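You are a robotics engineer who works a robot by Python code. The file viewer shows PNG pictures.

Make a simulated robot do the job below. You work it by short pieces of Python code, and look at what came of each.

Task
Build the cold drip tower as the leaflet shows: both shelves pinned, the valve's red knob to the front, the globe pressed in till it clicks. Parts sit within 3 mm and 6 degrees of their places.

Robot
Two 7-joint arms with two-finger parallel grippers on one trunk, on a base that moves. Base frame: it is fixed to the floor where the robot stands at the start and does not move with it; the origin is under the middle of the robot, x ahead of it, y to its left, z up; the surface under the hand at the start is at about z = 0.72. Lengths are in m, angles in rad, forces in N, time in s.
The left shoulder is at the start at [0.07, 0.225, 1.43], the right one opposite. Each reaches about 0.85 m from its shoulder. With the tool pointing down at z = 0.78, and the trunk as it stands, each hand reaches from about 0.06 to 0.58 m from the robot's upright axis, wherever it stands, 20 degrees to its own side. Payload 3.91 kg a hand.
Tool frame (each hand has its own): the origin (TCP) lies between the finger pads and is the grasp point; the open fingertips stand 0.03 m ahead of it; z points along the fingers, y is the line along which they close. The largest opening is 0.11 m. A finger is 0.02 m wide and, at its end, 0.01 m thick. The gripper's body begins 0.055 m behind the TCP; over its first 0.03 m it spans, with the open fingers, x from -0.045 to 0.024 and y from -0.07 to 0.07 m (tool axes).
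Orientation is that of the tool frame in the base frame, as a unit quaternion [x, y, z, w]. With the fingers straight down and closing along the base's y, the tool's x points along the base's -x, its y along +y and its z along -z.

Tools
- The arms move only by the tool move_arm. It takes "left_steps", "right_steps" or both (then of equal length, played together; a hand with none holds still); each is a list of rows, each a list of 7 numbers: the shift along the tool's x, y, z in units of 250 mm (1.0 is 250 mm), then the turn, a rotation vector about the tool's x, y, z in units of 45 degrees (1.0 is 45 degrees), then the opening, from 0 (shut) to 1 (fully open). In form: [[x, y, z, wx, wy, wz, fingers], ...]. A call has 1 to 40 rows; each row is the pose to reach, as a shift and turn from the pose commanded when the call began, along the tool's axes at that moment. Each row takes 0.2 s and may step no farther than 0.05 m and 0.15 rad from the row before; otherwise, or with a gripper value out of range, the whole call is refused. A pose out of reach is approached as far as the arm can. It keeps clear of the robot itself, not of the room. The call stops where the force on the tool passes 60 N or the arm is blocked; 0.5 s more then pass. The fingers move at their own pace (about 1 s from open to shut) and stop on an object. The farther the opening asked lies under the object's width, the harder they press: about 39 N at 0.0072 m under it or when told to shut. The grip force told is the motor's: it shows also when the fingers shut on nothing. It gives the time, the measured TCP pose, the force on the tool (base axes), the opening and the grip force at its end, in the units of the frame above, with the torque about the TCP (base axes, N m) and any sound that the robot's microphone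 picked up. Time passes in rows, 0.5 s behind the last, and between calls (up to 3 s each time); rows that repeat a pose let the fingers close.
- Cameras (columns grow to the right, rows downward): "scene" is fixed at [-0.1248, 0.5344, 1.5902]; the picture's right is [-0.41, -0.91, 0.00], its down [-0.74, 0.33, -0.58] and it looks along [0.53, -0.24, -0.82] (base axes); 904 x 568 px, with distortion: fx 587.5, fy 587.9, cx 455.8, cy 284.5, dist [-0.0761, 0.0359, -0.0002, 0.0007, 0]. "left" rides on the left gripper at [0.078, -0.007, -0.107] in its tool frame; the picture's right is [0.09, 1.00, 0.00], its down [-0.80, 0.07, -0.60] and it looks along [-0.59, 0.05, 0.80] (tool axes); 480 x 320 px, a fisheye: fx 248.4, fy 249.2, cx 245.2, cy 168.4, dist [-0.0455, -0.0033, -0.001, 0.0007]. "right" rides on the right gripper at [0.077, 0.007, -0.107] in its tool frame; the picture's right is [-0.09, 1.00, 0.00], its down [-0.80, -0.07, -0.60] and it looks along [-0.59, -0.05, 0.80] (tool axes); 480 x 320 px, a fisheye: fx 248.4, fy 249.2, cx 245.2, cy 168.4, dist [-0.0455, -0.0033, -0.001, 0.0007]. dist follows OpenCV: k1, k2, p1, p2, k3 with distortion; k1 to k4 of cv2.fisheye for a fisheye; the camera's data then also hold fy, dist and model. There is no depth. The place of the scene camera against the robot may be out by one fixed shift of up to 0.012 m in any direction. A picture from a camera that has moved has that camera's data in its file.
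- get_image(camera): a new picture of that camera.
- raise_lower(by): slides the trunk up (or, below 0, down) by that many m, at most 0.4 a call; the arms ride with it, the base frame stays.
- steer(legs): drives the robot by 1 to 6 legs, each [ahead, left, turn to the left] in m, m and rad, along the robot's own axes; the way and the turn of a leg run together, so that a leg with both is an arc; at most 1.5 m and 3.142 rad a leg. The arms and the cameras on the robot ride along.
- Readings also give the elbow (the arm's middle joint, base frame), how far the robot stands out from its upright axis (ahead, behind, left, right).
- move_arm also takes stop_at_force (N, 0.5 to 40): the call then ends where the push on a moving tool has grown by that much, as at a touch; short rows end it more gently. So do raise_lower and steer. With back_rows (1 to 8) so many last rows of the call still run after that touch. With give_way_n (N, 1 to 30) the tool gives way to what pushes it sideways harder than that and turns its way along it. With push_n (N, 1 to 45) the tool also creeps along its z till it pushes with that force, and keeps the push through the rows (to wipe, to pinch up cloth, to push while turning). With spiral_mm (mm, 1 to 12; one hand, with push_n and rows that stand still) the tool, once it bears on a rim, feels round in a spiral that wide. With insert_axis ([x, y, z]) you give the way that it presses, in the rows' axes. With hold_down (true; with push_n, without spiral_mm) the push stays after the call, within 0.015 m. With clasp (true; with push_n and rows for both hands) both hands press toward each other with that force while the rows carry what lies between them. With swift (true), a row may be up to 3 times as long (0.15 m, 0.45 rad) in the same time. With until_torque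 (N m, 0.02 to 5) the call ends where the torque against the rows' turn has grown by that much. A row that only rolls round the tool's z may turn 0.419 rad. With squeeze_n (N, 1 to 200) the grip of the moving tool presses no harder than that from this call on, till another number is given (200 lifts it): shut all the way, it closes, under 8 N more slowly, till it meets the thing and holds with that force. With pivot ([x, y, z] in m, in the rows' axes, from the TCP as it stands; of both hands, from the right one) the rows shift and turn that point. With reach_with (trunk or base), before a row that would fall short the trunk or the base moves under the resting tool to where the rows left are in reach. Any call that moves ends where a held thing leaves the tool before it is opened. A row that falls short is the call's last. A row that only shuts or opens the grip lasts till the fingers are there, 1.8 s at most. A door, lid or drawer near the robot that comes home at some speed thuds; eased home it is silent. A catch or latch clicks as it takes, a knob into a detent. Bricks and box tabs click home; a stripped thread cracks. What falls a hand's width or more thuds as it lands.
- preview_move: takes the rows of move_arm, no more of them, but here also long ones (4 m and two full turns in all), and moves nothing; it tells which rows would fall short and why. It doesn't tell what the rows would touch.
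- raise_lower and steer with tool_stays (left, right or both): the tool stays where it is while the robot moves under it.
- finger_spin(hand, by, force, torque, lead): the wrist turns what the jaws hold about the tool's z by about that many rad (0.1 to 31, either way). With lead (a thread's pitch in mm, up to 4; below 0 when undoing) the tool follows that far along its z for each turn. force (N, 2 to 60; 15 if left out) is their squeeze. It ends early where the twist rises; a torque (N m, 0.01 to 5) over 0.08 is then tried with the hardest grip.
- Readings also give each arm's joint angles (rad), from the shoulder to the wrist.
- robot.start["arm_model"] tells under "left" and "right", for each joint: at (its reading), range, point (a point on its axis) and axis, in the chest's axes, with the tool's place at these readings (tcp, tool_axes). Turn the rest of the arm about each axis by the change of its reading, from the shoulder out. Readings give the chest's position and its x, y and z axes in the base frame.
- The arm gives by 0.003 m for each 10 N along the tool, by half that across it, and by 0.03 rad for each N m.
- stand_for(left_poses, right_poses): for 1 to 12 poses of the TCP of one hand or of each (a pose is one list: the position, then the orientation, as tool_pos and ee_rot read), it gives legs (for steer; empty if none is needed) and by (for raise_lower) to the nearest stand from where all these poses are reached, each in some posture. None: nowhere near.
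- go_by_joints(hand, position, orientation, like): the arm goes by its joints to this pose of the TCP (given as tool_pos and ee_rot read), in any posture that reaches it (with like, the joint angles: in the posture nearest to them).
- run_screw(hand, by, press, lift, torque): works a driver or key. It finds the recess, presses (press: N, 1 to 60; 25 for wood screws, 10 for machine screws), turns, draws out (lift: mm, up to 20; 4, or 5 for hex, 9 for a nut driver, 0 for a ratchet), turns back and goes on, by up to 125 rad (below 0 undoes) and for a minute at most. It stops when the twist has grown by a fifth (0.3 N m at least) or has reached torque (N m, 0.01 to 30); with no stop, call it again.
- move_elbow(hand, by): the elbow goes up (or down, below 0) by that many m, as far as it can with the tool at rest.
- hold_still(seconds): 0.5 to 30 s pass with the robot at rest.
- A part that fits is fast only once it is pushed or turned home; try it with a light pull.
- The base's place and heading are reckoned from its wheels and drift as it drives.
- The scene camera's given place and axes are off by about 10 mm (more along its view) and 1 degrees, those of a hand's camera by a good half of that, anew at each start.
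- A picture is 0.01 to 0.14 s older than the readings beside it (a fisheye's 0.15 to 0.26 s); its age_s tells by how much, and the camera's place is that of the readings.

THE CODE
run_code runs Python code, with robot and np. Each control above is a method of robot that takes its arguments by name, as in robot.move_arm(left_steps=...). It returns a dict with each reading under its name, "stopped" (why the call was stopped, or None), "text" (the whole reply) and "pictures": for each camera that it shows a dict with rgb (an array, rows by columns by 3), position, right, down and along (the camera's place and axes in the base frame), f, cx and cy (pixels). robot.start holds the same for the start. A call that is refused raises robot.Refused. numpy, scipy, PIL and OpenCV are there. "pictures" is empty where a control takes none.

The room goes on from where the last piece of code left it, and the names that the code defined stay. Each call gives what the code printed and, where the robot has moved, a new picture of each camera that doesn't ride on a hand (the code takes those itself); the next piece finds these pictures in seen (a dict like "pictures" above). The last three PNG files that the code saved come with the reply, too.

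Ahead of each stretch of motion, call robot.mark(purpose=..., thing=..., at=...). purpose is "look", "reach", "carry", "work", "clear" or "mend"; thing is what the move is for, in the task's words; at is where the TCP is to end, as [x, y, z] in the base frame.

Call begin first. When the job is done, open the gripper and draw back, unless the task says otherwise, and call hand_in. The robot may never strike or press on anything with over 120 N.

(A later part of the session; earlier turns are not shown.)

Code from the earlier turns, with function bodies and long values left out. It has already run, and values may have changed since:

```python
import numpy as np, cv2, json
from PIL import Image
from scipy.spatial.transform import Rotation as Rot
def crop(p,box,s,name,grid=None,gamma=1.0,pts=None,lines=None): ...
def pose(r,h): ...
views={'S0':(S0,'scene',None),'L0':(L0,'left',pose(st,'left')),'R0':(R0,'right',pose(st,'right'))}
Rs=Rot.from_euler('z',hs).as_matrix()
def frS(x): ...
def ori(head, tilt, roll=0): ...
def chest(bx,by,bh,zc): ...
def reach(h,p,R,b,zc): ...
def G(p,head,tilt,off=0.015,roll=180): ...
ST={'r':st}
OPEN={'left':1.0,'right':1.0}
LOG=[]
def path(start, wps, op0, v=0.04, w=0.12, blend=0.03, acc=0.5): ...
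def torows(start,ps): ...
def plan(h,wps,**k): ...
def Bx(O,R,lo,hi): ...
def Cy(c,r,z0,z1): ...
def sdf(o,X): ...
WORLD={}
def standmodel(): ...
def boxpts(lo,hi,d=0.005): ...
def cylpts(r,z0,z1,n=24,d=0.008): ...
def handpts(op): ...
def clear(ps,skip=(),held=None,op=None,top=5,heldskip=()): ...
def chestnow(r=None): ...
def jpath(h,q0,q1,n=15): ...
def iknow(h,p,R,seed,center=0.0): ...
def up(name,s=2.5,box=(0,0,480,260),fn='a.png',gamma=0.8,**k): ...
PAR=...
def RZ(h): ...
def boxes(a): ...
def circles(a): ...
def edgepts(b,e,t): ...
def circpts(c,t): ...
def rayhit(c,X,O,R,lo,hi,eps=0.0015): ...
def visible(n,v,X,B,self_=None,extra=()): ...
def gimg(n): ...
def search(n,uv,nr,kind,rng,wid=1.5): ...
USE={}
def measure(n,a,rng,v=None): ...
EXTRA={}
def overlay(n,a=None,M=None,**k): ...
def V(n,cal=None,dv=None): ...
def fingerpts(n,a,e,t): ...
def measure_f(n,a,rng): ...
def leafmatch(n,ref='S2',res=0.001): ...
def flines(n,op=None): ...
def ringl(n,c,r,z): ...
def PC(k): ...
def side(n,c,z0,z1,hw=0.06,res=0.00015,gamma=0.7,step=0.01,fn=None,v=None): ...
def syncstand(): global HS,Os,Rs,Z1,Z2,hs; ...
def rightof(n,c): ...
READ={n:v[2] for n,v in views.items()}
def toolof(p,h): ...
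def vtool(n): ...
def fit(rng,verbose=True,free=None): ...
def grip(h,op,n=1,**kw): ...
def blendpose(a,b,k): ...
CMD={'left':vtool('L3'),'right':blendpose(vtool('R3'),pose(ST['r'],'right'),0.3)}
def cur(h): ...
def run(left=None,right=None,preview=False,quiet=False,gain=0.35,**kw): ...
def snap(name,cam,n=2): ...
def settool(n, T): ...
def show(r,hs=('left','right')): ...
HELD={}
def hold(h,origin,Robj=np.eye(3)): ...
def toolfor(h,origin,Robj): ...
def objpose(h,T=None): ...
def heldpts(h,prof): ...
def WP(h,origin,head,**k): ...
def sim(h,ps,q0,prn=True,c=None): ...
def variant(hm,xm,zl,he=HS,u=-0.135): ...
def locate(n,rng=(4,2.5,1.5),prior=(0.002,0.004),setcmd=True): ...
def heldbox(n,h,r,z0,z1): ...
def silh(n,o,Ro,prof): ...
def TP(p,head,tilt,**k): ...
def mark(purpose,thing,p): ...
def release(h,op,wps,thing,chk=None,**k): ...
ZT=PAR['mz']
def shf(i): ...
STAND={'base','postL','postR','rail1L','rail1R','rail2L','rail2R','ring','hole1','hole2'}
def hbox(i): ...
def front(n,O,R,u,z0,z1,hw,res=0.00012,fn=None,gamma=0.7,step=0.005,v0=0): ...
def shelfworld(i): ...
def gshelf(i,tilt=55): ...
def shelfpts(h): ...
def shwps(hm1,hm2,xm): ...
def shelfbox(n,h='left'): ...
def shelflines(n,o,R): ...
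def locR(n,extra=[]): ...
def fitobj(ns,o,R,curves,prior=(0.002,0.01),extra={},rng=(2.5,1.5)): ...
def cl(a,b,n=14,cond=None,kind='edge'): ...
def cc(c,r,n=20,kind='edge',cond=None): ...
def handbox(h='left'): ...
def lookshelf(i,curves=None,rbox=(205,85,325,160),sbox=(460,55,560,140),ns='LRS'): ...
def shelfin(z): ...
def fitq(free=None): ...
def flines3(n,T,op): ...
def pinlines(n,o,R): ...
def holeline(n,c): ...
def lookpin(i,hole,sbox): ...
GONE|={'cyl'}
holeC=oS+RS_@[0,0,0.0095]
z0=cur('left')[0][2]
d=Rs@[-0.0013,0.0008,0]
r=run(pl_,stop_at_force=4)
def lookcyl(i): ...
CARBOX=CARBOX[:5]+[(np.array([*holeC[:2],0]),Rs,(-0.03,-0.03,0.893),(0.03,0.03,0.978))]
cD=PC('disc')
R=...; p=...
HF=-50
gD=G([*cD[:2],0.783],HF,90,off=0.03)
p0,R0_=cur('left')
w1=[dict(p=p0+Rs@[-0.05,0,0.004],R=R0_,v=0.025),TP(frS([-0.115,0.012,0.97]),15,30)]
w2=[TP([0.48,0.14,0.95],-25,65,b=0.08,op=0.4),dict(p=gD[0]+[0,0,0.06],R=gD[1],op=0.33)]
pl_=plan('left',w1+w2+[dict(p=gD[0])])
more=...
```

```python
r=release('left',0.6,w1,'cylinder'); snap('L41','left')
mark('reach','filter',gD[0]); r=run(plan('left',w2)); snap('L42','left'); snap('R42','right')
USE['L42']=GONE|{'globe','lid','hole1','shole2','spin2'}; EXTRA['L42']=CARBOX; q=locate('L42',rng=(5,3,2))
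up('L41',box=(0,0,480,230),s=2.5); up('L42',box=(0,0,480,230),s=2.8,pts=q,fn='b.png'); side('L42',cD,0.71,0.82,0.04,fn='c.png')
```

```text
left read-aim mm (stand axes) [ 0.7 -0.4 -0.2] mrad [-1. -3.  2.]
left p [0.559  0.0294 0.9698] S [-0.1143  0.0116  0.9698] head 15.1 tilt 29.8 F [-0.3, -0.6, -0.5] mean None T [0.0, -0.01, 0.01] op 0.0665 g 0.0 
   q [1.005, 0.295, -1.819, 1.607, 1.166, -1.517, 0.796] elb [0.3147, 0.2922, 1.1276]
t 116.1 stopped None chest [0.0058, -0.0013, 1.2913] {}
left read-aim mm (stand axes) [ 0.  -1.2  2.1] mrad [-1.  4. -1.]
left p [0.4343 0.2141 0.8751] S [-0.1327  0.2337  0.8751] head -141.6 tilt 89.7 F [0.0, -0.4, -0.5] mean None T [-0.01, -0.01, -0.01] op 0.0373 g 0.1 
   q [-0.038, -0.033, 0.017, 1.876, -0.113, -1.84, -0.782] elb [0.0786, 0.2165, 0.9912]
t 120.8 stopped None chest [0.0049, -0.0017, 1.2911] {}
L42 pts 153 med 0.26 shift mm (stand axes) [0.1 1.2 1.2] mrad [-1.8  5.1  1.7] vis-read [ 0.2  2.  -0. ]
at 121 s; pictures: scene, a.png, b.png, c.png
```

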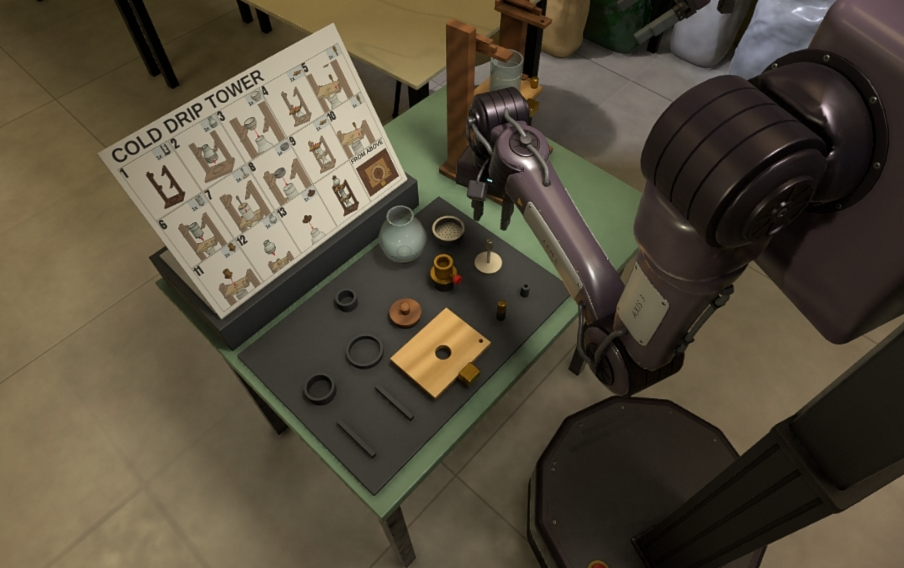

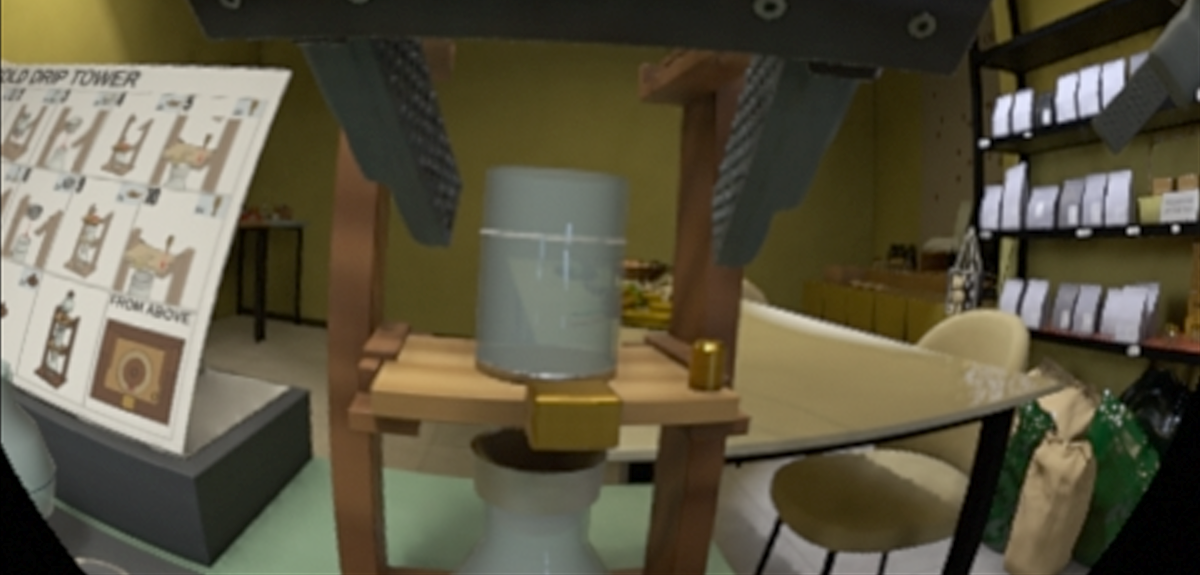

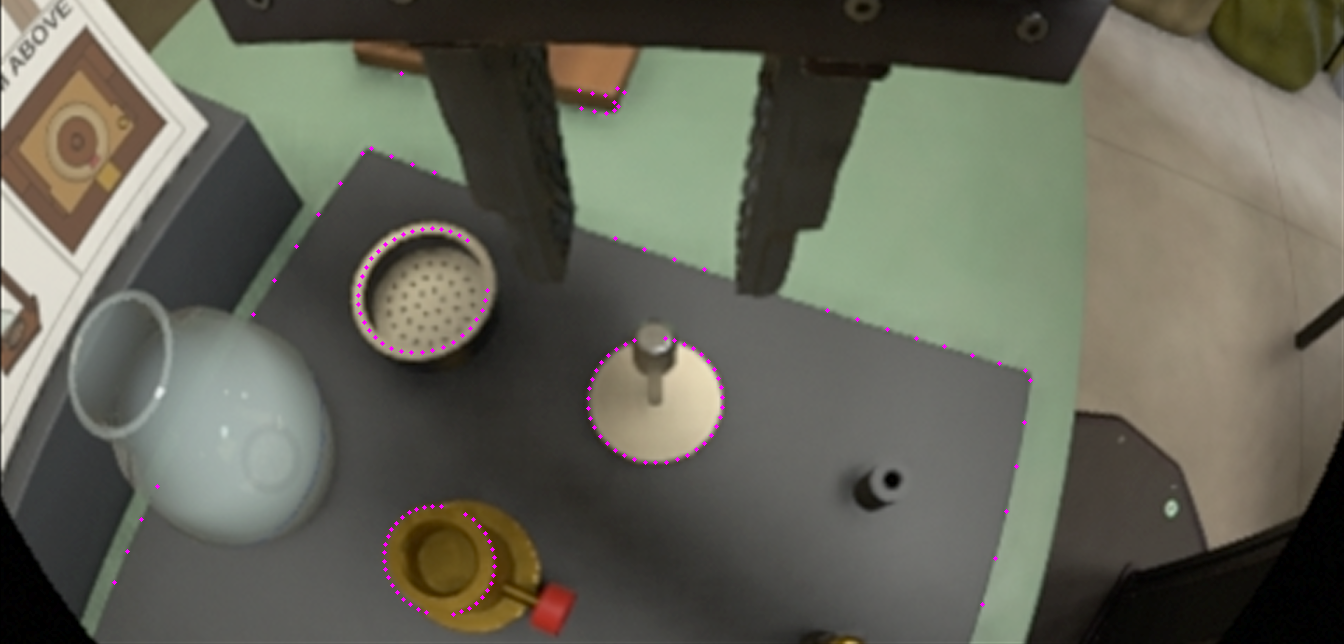

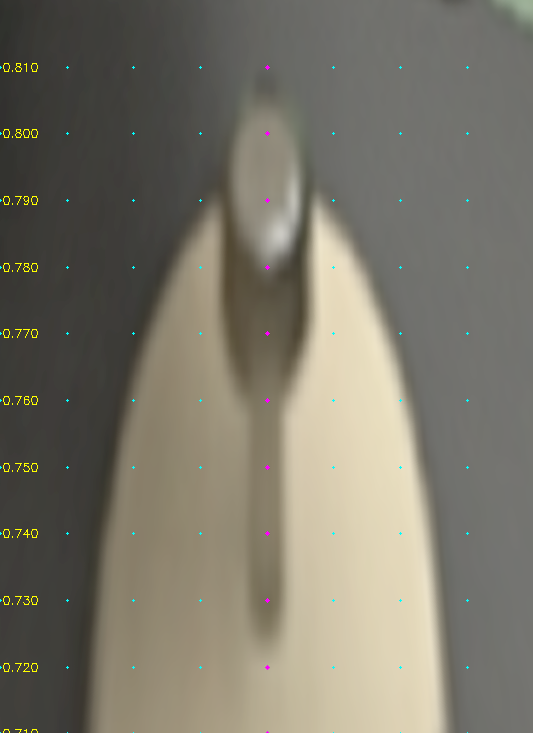

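```python
pl_=plan('left',[dict(p=gD[0]+[0,0,0.02],R=gD[1],op=0.24,v=0.025),dict(p=gD[0],v=0.01)])
r=run(pl_); snap('L43','left'); USE['L43']=USE['L42']; EXTRA['L43']=CARBOX; q=locate('L43')
p,R=cur('left'); print('knob in tool',(np.array([*cD[:2],0.783])-p)@R,'rot',Rot.from_matrix(R@gD[1].T).as_rotvec())
up('L43',box=(100,40,400,200),s=4,pts=q,lines=[ringl('L43',cD,0.0065,0.794)])
```

```text
left read-aim mm (stand axes) [-1.1  1.5 -1.5] mrad [ 5. -4. -1.]
left p [0.432  0.216  0.8115] S [-0.1338  0.2365  0.8115] head 83.4 tilt 89.6 F [0.4, -0.7, 0.0] mean None T [0.0, 0.02, 0.0] op 0.0263 g 0.1 
   q [-0.07, -0.005, -0.002, 1.731, -0.115, -1.656, -0.756] elb [0.0675, 0.2237, 0.9891]
t 122.2 stopped None chest [0.0048, -0.0015, 1.2911] {}
L43 pts 118 med 0.33 shift mm (stand axes) [-0.6  0.3  2.5] mrad [ 1.1  2.9 -0.8] vis-read [ 0.1 -0.5  3.1]
knob in tool [-0.0013  0.0007  0.0315] rot [ 0.0023  0.0031 -0.0007]
at 122 s; pictures: scene, a.png
```

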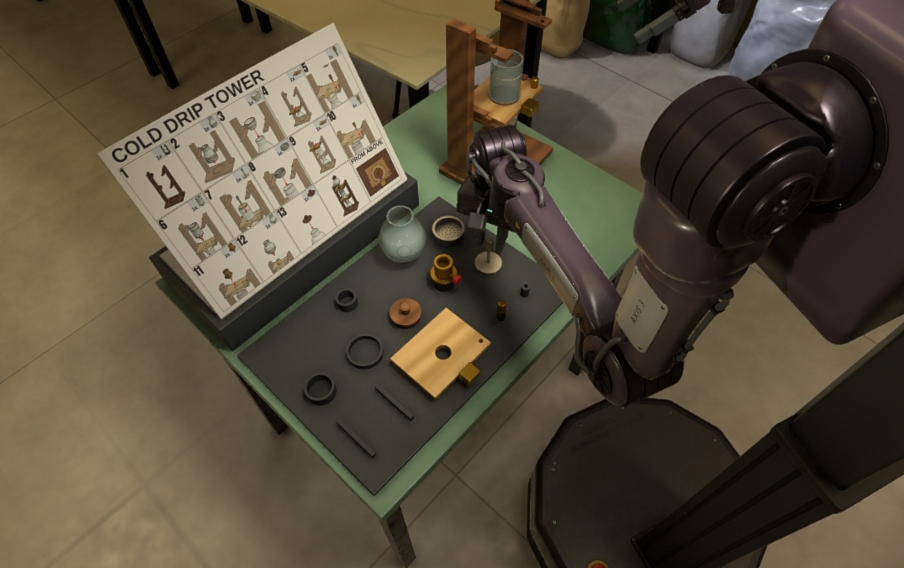

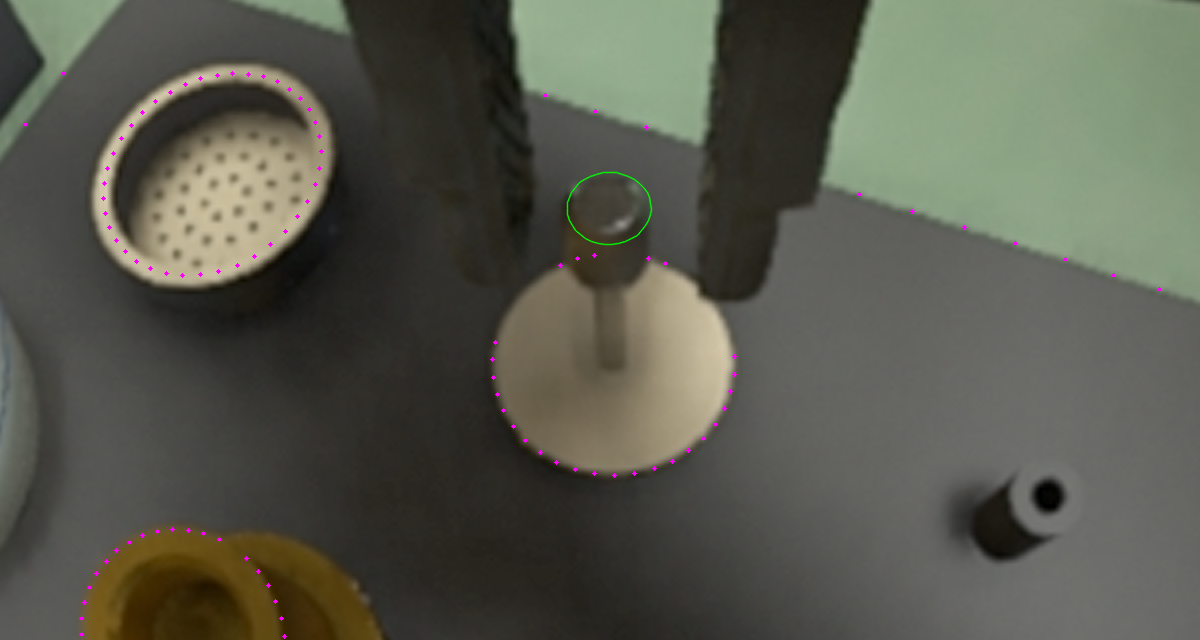

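```python
CMD['left']=blendpose(vtool('L43'),READ['L43'],0.3); p,R=cur('left'); pn=p+R@[-0.001,0.0012,0.0005]
r=run([(pn,gD[1],0.2),(pn,gD[1],0.0)],squeeze_n=25,gain=0)
snap('L44','left'); USE['L44']=USE['L42']|{'disc'}; EXTRA['L44']=CARBOX; q=locate('L44',setcmd=False)
hold('left',[cD[0],cD[1],ZT],RZ(np.radians(HF))); HELD['left'][0][1]=0.0002; print(HELD['left'][0])
up('L44',box=(100,40,400,200),s=4,pts=q,lines=[ringl('L44',cD,0.0253,0.733)])
GONE|={'disc'}; WORLD.pop('ftop',None); profD=[(0.0253,0,0.007),(0.0065,0.05,0.069)]
def trunk(by,**kw):
    r=robot.raise_lower(by=by,**kw); ST['r']=r; LOG.append(r)
    for h in CMD:
        T=(CMD[h][0]+[0,0,by],CMD[h][1]); m=pose(r,h); print(h,'read-aim',((m[0]-T[0])@Rs*1000).round(1)); CMD[h]=blendpose(T,m,0.5)
    show(r); return r
mark('carry','filter',WP('left',[holeC[0],holeC[1],0.899],HF)['p'])
if ST['r']['left_opening']>0.008:
    r=trunk(0.13)
    o0=objpose('left')[0]
    wps=[WP('left',frS([-0.115,0.11,0.95]),HF,b=0.06),WP('left',frS([-0.075,0.01,1.0]),HF,b=0.04),WP('left',frS([0.001,0,0.988]),HF,v=0.025)]
    full=plan('left',wps+[WP('left',frS([0.001,0,0.899]),HF,b=0)]); o=sim('left',full,ST['r']['left_joint angles']); clear(full,held=heldpts('left',profD),op=0.013,top=7,skip=['cylIn']); rr=run(full,preview=True)
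```

```text
left read-aim mm (stand axes) [ 0.9 -1.9 -2.5] mrad [ 4. -5. -1.]
left p [0.4355 0.2145 0.8106] S [-0.1315  0.2335  0.8106] head 65.0 tilt 89.7 F [-0.8, -0.1, 0.9] mean None T [0.02, 0.01, 0.02] op 0.0124 g 19.9 
   q [-0.066, -0.005, -0.003, 1.726, -0.115, -1.653, -0.756] elb [0.0686, 0.224, 0.991]
t 123.4 stopped None chest [0.0046, -0.0016, 1.2911] {}
L44 pts 94 med 0.31 shift mm (stand axes) [ 0.8 -0.7 -2.1] mrad [-0.9 -0.4 -1. ] vis-read [-0.1  1.2  0.1]
[-0.0003  0.0002  0.0869]
left read-aim [-0.2 -1.3 -2.2]
right read-aim [1.4 1.  1.4]
left p [0.4343 0.2145 0.9409] S [-0.1325  0.2341  0.9409] head 65.0 tilt 89.7 F [0.8, -0.1, 0.2] mean None T [-0.02, 0.02, 0.0] op 0.0124 g 20.9 
   q [-0.066, -0.007, 0.005, 1.726, -0.152, -1.651, -0.73] elb [0.0674, 0.2239, 1.1199]
right p [ 0.6334 -0.1793  1.1495] S [-0.1516 -0.2068  1.1495] head 72.1 tilt 38.8 F [-0.3, 0.4, -1.0] mean None T [-0.01, 0.02, 0.01] op 0.0988 g 0.2 
   q [0.876, 0.531, -0.382, 1.021, -1.461, -0.089, 0.367] elb [0.2821, -0.3701, 1.2673]
t 125.5 stopped None chest [0.0048, -0.0016, 1.42] {}
1 [-0.03 -0.02 -0.    1.71 -0.15 -1.68 -0.72] 0.0 [0.082 0.216 1.12 ]
5 [ 0.31 -0.09 -0.2   1.55 -0.09 -1.87 -0.57] 0.0 [0.18  0.189 1.143]
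9 [ 0.74 -0.2  -0.19  1.02 -0.05 -1.78 -0.55] 0.0 [0.282 0.159 1.217]
13 [ 0.98 -0.19 -0.14  0.4  -0.04 -1.39 -0.59] 0.0002 [0.325 0.16  1.273]
14 [ 1.03 -0.2  -0.13  0.28 -0.04 -1.32 -0.6 ] 0.0001 [0.332 0.158 1.286]
clear: held/shelfLo 5@13, body/rail2 11@13, body/posts 21@13, held/rail2 25@7, held/rail1 28@13, fing/rail2 33@7, held/pinLo 34@12
14 rows: every row is in reach
at 126 s; pictures: scene, a.png
```

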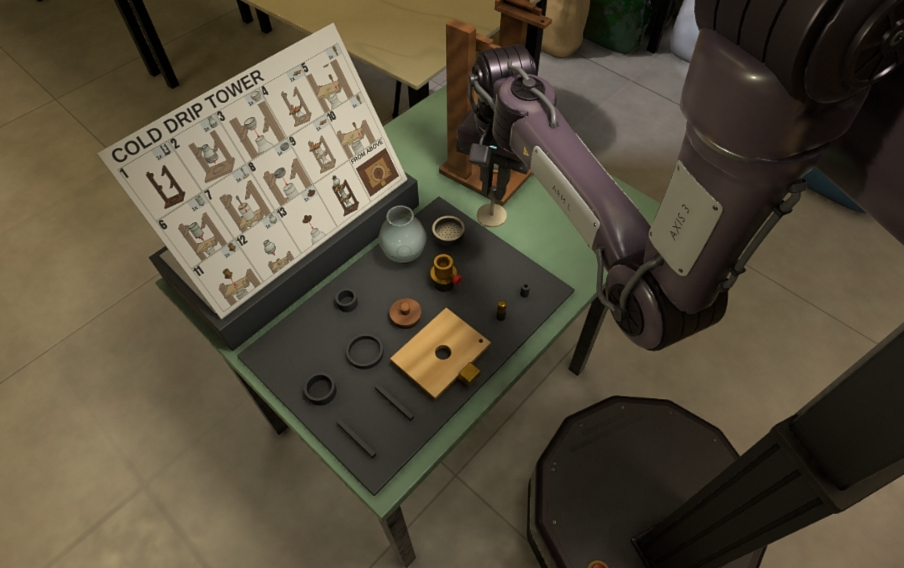

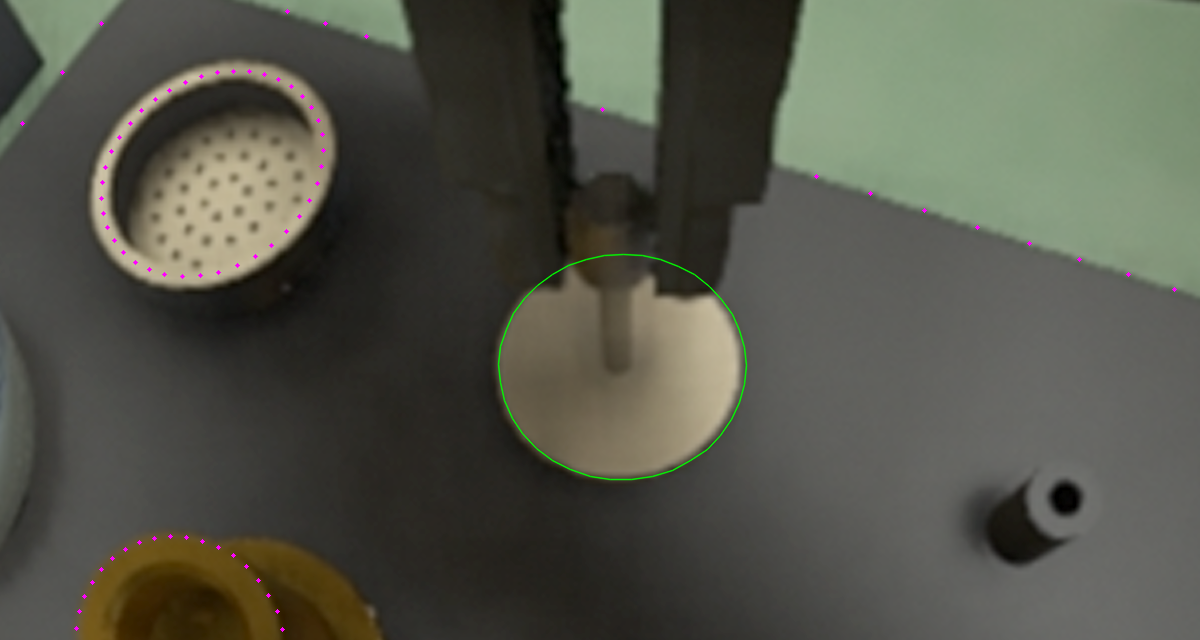

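```python
wps[-1]=WP('left',[holeC[0],holeC[1],0.9855],HF,v=0.022)
pl_=plan('left',wps); clear(pl_,held=heldpts('left',profD),op=0.013,top=5)
r=run(pl_); snap('L45','left'); snap('R45','right'); snap('S45','scene')
USE['L45']=GONE|{'globe','lid','hole1','shole2','spin2','valve','ring'}; EXTRA['L45']=CARBOX+[heldbox('L45','left',0.026,0,0.008)]; q=locate('L45',rng=(5,3,2))
o,Ro=objpose('left'); print((o-holeC)@Rs,Ro[:,2]@Rs)
up('L45',box=(100,0,400,220),s=4,pts=q,lines=[ringl('L45',holeC,0.029,0.976)]+silh('L45',o,Ro,[(0.0253,0.0067)]))
locR('R45',[(o,Ro,(-0.03,-0.03,0),(0.03,0.03,0.01))]); side('R45',holeC,0.94,1.02,0.045,res=0.00012,step=0.005,fn='b.png')
crop(views['S45'][0],(470,10,550,100),10,'c.png',lines=[ringl('S45',holeC,0.029,0.976)]+silh('S45',o,Ro,[(0.0253,0.0067)]),gamma=0.8)
```

```text
clear: held/cylIn 9@11, held/rail2 25@8, fing/rail2 32@7, held/posts 49@11, body/rail2 53@3
left read-aim mm (stand axes) [-0.4  0.3 -1.9] mrad [-6. -2.  2.]
left p [0.6646 0.0757 1.0705] S [0.0004 0.0003 1.0705] head -43.4 tilt 89.6 F [0.3, -1.1, -0.4] mean None T [0.02, -0.01, 0.02] op 0.0124 g 20.6 
   q [0.871, -0.194, -0.166, 0.785, 0.073, -1.663, -0.689] elb [0.3064, 0.1663, 1.2472]
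t 129.0 stopped None chest [0.0076, -0.0015, 1.4206] {}
L45 pts 247 med 0.46 shift mm (stand axes) [ 0.9 -0.4 -1.7] mrad [ 2.9 -6.   2.1] vis-read [ 1.1 -0.4 -0.6]
[ 0.0013 -0.      0.0891] [-0.0067 -0.0003  1.    ]
R45 pts 102 med 0.29 shift mm (stand axes) [-0.1 -1.   0.7] mrad [-2.5  1.7 -0.9] vis-read [-1.2  0.1  0.1]
at 129 s; pictures: scene, a.png, b.png, c.png
```

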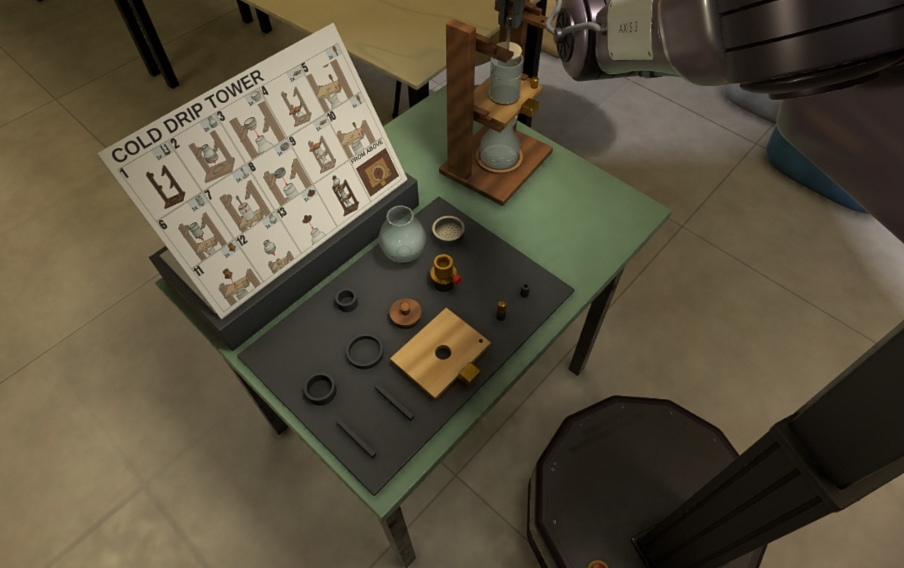

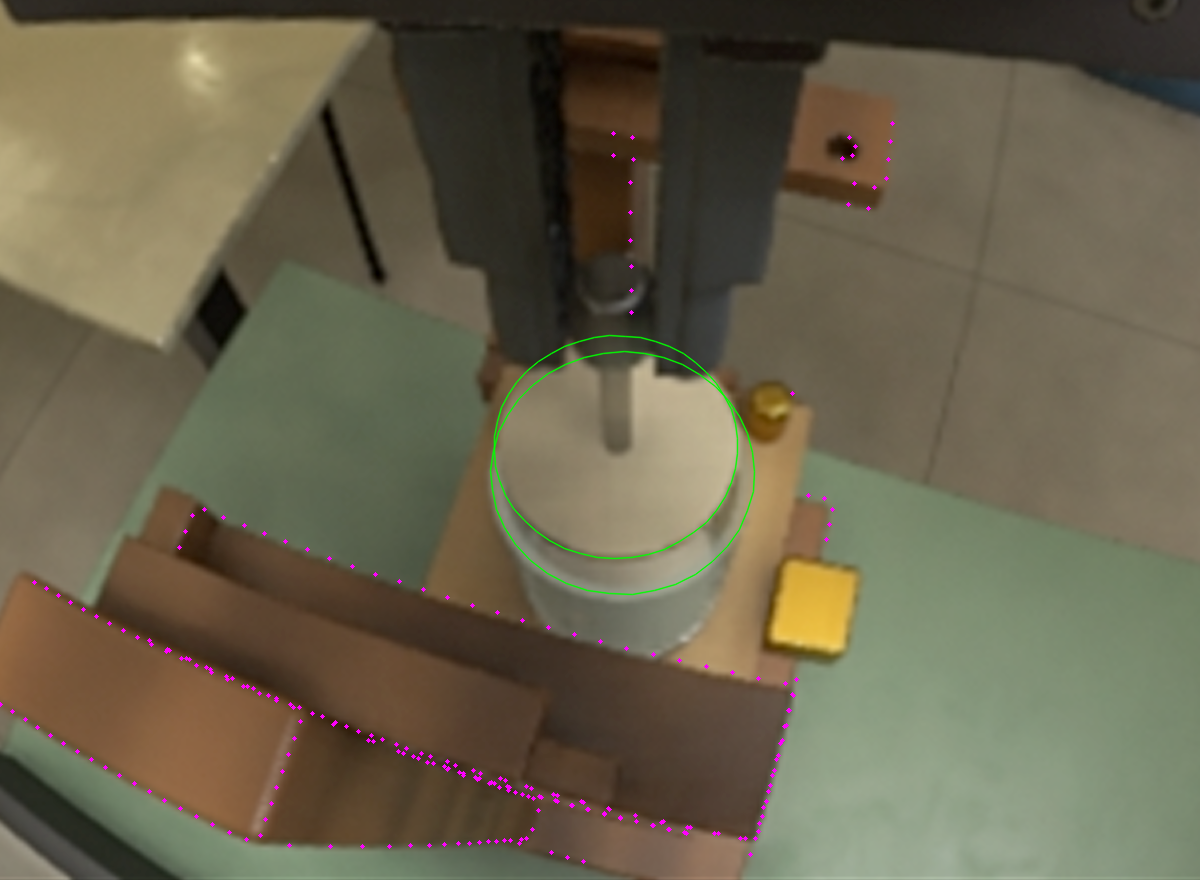

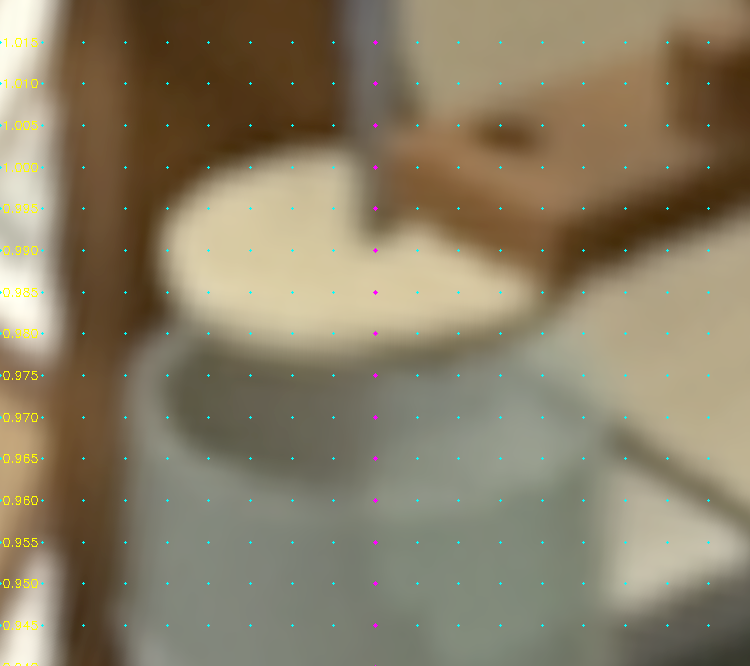

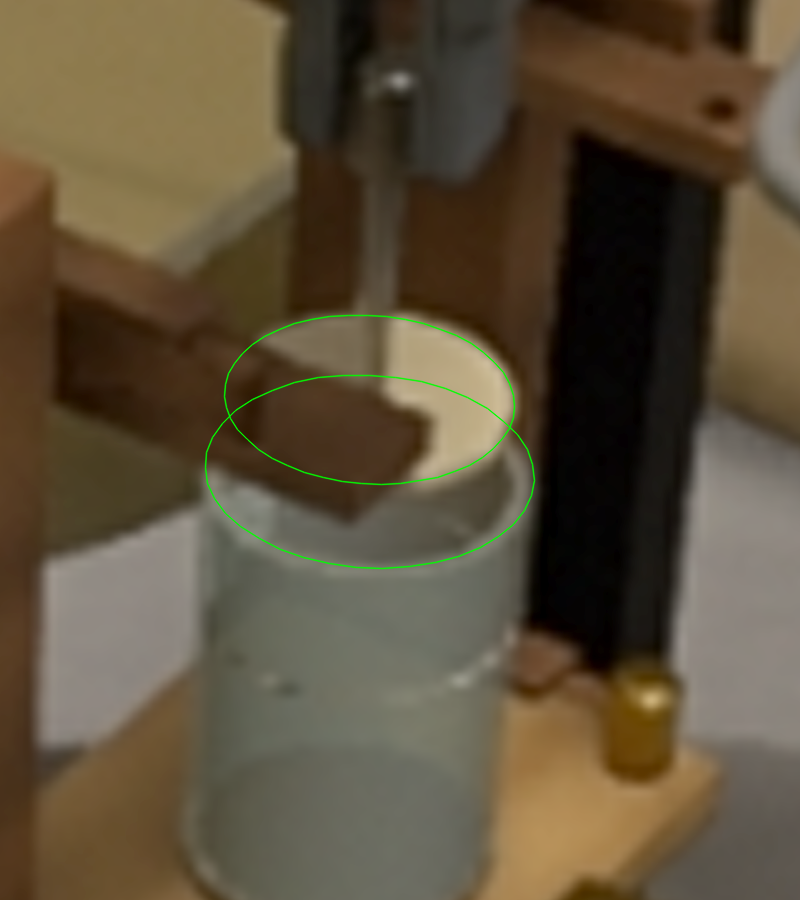

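```python
import inspect
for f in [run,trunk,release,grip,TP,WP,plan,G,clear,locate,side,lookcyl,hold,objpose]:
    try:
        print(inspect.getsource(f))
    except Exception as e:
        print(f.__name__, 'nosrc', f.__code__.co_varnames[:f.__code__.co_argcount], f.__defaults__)
print(cur('left'))
print(OPEN)
print(ST['r']['text'] if 'text' in ST['r'] else ST['r'].keys())
```

```text
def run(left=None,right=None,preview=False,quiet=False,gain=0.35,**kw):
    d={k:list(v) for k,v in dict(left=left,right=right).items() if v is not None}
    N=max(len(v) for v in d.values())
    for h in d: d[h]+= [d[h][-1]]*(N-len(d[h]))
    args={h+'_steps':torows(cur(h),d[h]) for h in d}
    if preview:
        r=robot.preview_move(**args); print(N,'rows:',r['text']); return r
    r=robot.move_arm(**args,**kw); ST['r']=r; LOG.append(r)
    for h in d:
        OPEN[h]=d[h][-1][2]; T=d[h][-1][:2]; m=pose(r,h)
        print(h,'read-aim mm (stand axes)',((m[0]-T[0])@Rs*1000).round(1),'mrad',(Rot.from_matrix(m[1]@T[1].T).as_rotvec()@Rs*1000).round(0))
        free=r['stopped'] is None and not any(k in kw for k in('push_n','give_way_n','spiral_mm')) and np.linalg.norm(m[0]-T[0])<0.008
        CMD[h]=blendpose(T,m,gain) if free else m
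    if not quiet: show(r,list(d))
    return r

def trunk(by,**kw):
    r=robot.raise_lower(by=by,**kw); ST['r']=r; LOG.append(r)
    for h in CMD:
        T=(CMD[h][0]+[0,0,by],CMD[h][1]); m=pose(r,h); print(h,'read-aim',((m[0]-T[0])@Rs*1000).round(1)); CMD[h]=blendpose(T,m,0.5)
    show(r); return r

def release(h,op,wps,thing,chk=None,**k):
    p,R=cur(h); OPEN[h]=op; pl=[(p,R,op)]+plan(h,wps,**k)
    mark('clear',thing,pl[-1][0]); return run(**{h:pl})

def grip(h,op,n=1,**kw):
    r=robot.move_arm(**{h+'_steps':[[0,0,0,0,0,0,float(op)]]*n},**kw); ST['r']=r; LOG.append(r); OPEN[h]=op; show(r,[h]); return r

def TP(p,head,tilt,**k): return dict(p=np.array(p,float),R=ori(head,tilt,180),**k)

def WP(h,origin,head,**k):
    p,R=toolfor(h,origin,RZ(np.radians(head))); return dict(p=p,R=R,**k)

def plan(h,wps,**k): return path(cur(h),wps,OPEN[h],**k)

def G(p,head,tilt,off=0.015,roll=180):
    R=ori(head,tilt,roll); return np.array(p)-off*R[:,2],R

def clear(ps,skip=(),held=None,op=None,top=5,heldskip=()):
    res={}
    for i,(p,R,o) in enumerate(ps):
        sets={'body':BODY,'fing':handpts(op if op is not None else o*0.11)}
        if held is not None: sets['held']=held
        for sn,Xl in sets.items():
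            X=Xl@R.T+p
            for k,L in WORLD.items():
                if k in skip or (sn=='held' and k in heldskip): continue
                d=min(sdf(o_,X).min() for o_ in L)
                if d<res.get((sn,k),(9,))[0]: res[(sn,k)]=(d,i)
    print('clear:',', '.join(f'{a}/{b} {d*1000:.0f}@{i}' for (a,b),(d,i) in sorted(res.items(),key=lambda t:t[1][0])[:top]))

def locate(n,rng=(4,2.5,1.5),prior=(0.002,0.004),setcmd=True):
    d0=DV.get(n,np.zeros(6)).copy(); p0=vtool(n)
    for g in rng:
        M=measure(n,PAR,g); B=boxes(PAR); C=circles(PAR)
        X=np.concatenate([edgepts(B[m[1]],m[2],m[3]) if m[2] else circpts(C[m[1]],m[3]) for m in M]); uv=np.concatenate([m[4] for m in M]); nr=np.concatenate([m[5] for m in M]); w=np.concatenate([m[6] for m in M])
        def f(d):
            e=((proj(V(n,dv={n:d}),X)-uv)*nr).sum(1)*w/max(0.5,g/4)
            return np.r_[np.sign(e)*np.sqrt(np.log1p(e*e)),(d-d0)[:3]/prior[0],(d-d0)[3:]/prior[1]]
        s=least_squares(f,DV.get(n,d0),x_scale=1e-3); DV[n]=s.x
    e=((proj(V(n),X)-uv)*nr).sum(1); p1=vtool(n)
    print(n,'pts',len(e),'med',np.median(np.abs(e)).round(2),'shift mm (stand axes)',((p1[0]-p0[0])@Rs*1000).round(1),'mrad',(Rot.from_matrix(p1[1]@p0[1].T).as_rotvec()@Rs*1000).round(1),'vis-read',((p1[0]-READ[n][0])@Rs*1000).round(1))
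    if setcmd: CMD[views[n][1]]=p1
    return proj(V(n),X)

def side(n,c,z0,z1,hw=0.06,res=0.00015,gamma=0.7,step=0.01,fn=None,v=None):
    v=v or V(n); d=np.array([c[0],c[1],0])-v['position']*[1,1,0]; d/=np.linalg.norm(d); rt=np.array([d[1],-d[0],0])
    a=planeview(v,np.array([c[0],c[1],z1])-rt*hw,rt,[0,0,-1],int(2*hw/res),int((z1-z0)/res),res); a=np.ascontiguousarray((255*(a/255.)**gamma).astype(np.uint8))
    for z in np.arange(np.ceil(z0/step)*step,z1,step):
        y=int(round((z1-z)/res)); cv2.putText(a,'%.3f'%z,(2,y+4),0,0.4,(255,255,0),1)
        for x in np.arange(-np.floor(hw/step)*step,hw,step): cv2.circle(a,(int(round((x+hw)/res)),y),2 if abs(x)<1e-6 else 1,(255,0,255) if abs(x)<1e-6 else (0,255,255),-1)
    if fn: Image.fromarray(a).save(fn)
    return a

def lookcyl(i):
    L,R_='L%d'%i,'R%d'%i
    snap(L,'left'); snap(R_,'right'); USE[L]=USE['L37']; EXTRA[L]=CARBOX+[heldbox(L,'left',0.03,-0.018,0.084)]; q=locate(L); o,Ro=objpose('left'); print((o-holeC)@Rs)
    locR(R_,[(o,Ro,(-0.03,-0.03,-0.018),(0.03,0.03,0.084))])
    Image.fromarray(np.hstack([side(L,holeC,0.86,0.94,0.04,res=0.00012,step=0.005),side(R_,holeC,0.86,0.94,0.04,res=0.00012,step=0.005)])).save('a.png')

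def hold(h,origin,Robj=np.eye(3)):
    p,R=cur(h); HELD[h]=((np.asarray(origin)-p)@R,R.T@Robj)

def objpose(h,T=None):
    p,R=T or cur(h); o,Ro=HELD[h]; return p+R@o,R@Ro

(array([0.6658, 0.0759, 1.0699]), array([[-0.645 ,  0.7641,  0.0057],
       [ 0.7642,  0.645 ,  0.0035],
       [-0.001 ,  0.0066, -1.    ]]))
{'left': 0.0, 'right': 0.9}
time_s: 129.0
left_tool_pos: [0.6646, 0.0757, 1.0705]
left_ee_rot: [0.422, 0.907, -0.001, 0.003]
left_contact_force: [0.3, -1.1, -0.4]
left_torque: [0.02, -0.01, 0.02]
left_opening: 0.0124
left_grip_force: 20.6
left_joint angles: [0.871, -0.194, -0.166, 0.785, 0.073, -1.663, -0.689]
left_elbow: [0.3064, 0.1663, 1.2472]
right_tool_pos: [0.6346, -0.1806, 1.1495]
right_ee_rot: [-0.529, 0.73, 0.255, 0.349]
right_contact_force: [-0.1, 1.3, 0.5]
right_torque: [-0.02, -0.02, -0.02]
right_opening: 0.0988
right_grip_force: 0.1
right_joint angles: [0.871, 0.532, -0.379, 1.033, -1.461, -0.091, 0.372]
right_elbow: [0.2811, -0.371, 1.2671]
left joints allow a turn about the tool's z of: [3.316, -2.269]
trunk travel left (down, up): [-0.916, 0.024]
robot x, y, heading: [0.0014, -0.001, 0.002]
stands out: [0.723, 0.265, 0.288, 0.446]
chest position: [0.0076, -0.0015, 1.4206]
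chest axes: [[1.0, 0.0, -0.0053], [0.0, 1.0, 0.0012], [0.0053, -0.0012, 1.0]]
at 129 s; pictures: none, as the robot has not moved
```

```python
o,Ro=objpose('left'); print(o,(o-holeC)@Rs, holeC)
a=side('L45',holeC,0.95,1.02,0.045,res=0.00015,step=0.005); b=side('R45',holeC,0.95,1.02,0.045,res=0.00015,step=0.005); c=side('S45',holeC,0.95,1.02,0.045,res=0.00015,step=0.005)
Image.fromarray(np.hstack([a,b,c])).save('a.png')
Image.fromarray(np.hstack([V('L45')['rgb'],V('R45')['rgb']])).resize((1920,640),Image.LANCZOS).save('b.png')
Image.fromarray(V('S45')['rgb']).save('c.png')
```

```text
[0.6666 0.0761 0.9831] [ 0.0013 -0.      0.0891] [0.6655 0.0755 0.894 ]
at 129 s; pictures: a.png, b.png, c.png
```

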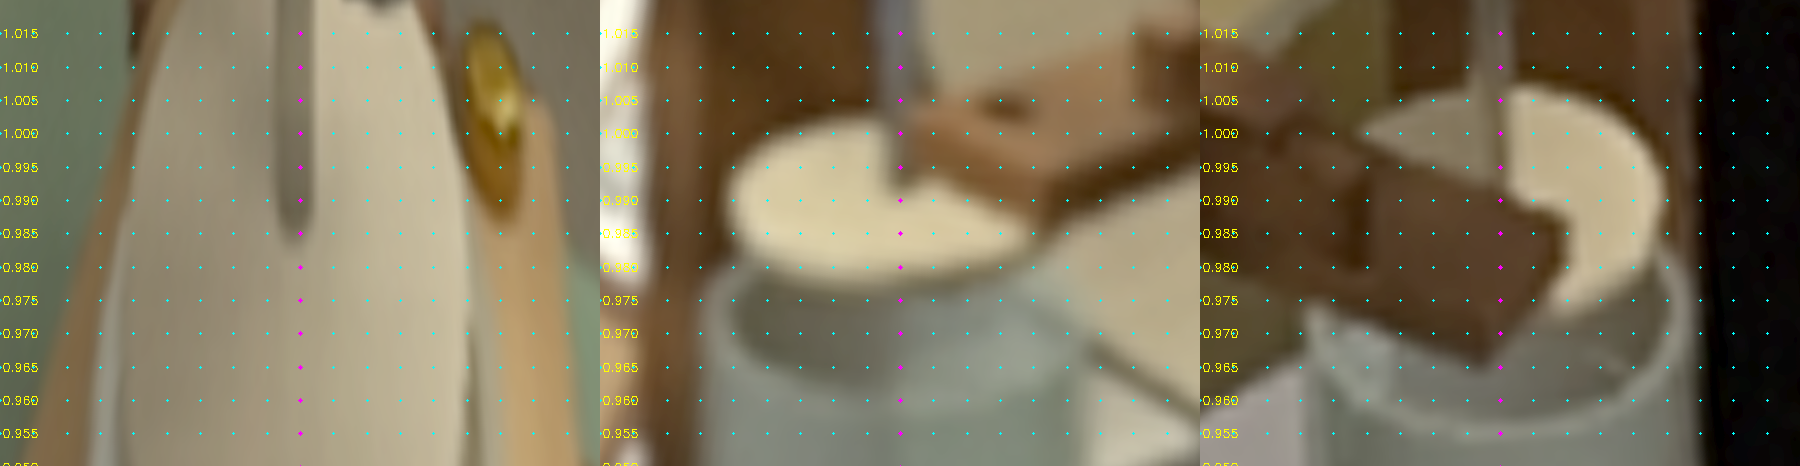

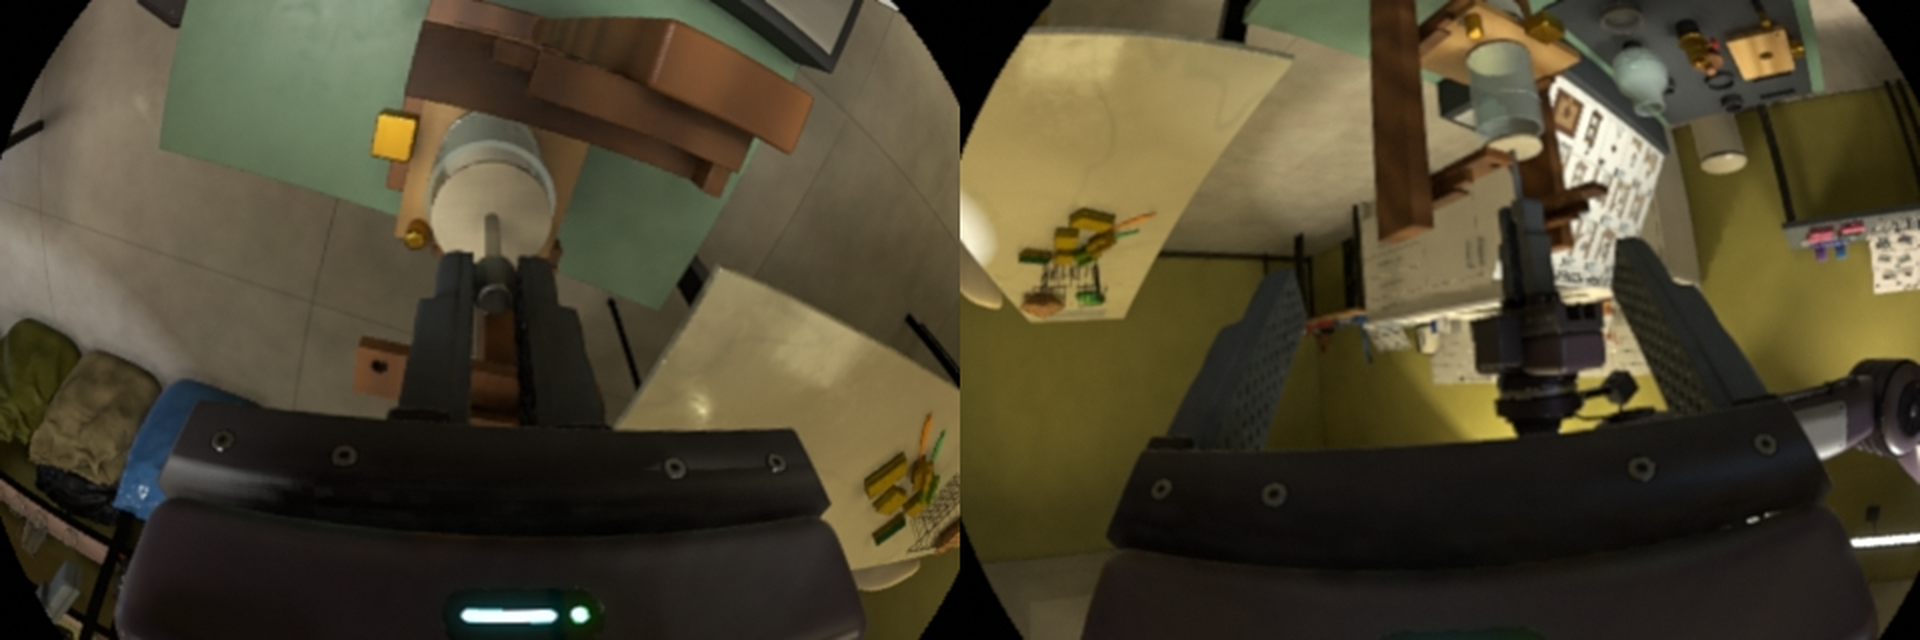

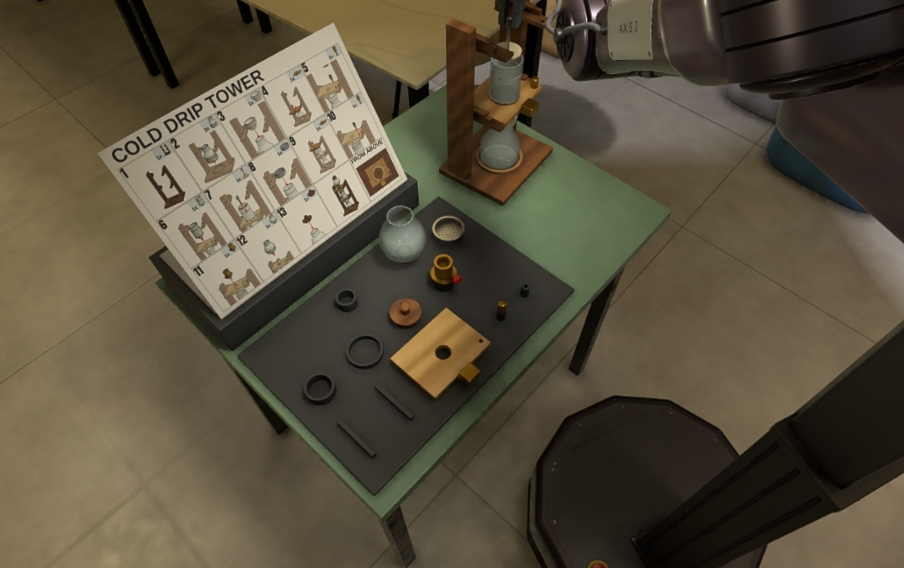

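```python
p,R=cur('left'); print(WORLD.keys())
ps=[(p-[0,0,d],R,0.17) for d in np.linspace(0,0.087,12)]
clear(ps,top=8)
for k in WORLD: print(k,len(WORLD[k]),end='; ')
print(STAND)
for k,b in boxes(PAR).items():
    if k in STAND: print(k,[np.round(x,4) for x in b][2:])
```

```text
dict_keys(['sbase', 'posts', 'rail1', 'rail2', 'table', 'leaflet', 'carafe', 'cyl', 'globe', 'sieve', 'valve', 'lid', 'pinA', 'pinB', 'sh2', 'oring', 'fholder', 'funnel', 'feet1', 'shelfLo', 'pinLo', 'cylIn'])
clear: fing/cylIn -20@11, body/rail2 9@11, body/posts 19@11, fing/rail2 34@11, fing/pinLo 56@11, fing/shelfLo 57@11, fing/posts 58@2, body/cylIn 61@11
sbase 2; posts 2; rail1 6; rail2 6; table 1; leaflet 2; carafe 3; cyl 1; globe 3; sieve 1; valve 2; lid 2; pinA 1; pinB 1; sh2 2; oring 1; fholder 1; funnel 1; feet1 1; shelfLo 2; pinLo 1; cylIn 1; {'hole1', 'postL', 'rail1L', 'rail2L', 'postR', 'hole2', 'rail2R', 'ring', 'rail1R', 'base'}
base [array([-0.0741, -0.0974,  0.7227]), array([0.0839, 0.0974, 0.736 ])]
postL [array([0.0192, 0.0748, 0.736 ]), array([0.0646, 0.0937, 1.0628])]
postR [array([ 0.0192, -0.0937,  0.736 ]), array([ 0.0646, -0.0748,  1.0628])]
rail1L [array([-0.0399,  0.0484,  0.8769]), array([0.0626, 0.074 , 0.8838])]
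rail1R [array([-0.0399, -0.074 ,  0.8769]), array([ 0.0626, -0.0484,  0.8838])]
rail2L [array([-0.0399,  0.0484,  1.0216]), array([0.0626, 0.074 , 1.0286])]
rail2R [array([-0.0399, -0.074 ,  1.0216]), array([ 0.0626, -0.0484,  1.0286])]
at 129 s; pictures: none, as the robot has not moved
```

```python
p0,R0=cur('left'); pr0=cur('right'); m0=pose(ST['r'],'left'); mr0=pose(ST['r'],'right')
mark('carry','filter',p0-[0,0,0.085])
r=robot.raise_lower(by=-0.088,stop_at_force=3.5); ST['r']=r; LOG.append(r); print(r['text'])
m1=pose(r,'left'); dz=m1[0][2]-m0[0][2]; print('dz',dz,(m1[0]-m0[0])@Rs)
CMD['left']=(p0+[0,0,dz],R0); CMD['right']=(pr0[0]+[0,0,pose(r,'right')[0][2]-mr0[0][2]],pr0[1])
print(objpose('left')[0])
snap('L46','left'); snap('R46','right'); snap('S46','scene')
Image.fromarray(np.hstack([V('L46')['rgb'],V('R46')['rgb']])).resize((1920,640),Image.LANCZOS).save('b.png')
a=side('R46',holeC,0.87,1.02,0.045,res=0.00022,step=0.01); c=side('S46',holeC,0.87,1.02,0.045,res=0.00022,step=0.01)
Image.fromarray(np.hstack([a,c])).save('a.png')
```

```text
time_s: 135.0
left_tool_pos: [0.6651, 0.0753, 0.9844]
left_ee_rot: [0.422, 0.907, 0.0, 0.004]
left_contact_force: [0.5, -0.6, 0.2]
left_torque: [0.02, -0.01, -0.02]
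left_opening: 0.0123
left_grip_force: 20.6
left_joint angles: [0.874, -0.197, -0.175, 0.782, 0.117, -1.663, -0.726]
left_elbow: [0.309, 0.1648, 1.1644]
right_tool_pos: [0.6344, -0.1815, 1.0614]
right_ee_rot: [-0.529, 0.73, 0.255, 0.349]
right_contact_force: [-0.1, -0.4, -0.7]
right_torque: [0.05, -0.01, 0.0]
right_opening: 0.0988
right_grip_force: 0.0
right_joint angles: [0.873, 0.532, -0.379, 1.033, -1.461, -0.091, 0.372]
right_elbow: [0.2839, -0.374, 1.1778]
trunk travel left (down, up): [-0.828, 0.112]
robot x, y, heading: [0.0014, -0.001, 0.002]
stands out: [0.723, 0.265, 0.288, 0.446]
chest position: [0.0068, -0.0022, 1.3327]
chest axes: [[1.0, 0.0, -0.0054], [0.0, 1.0, 0.0013], [0.0054, -0.0013, 1.0]]
dz -0.08609999999999995 [ 0.0002 -0.0006 -0.0861]
[0.6666 0.0761 0.897 ]
at 135 s; pictures: scene, b.png, a.png
```

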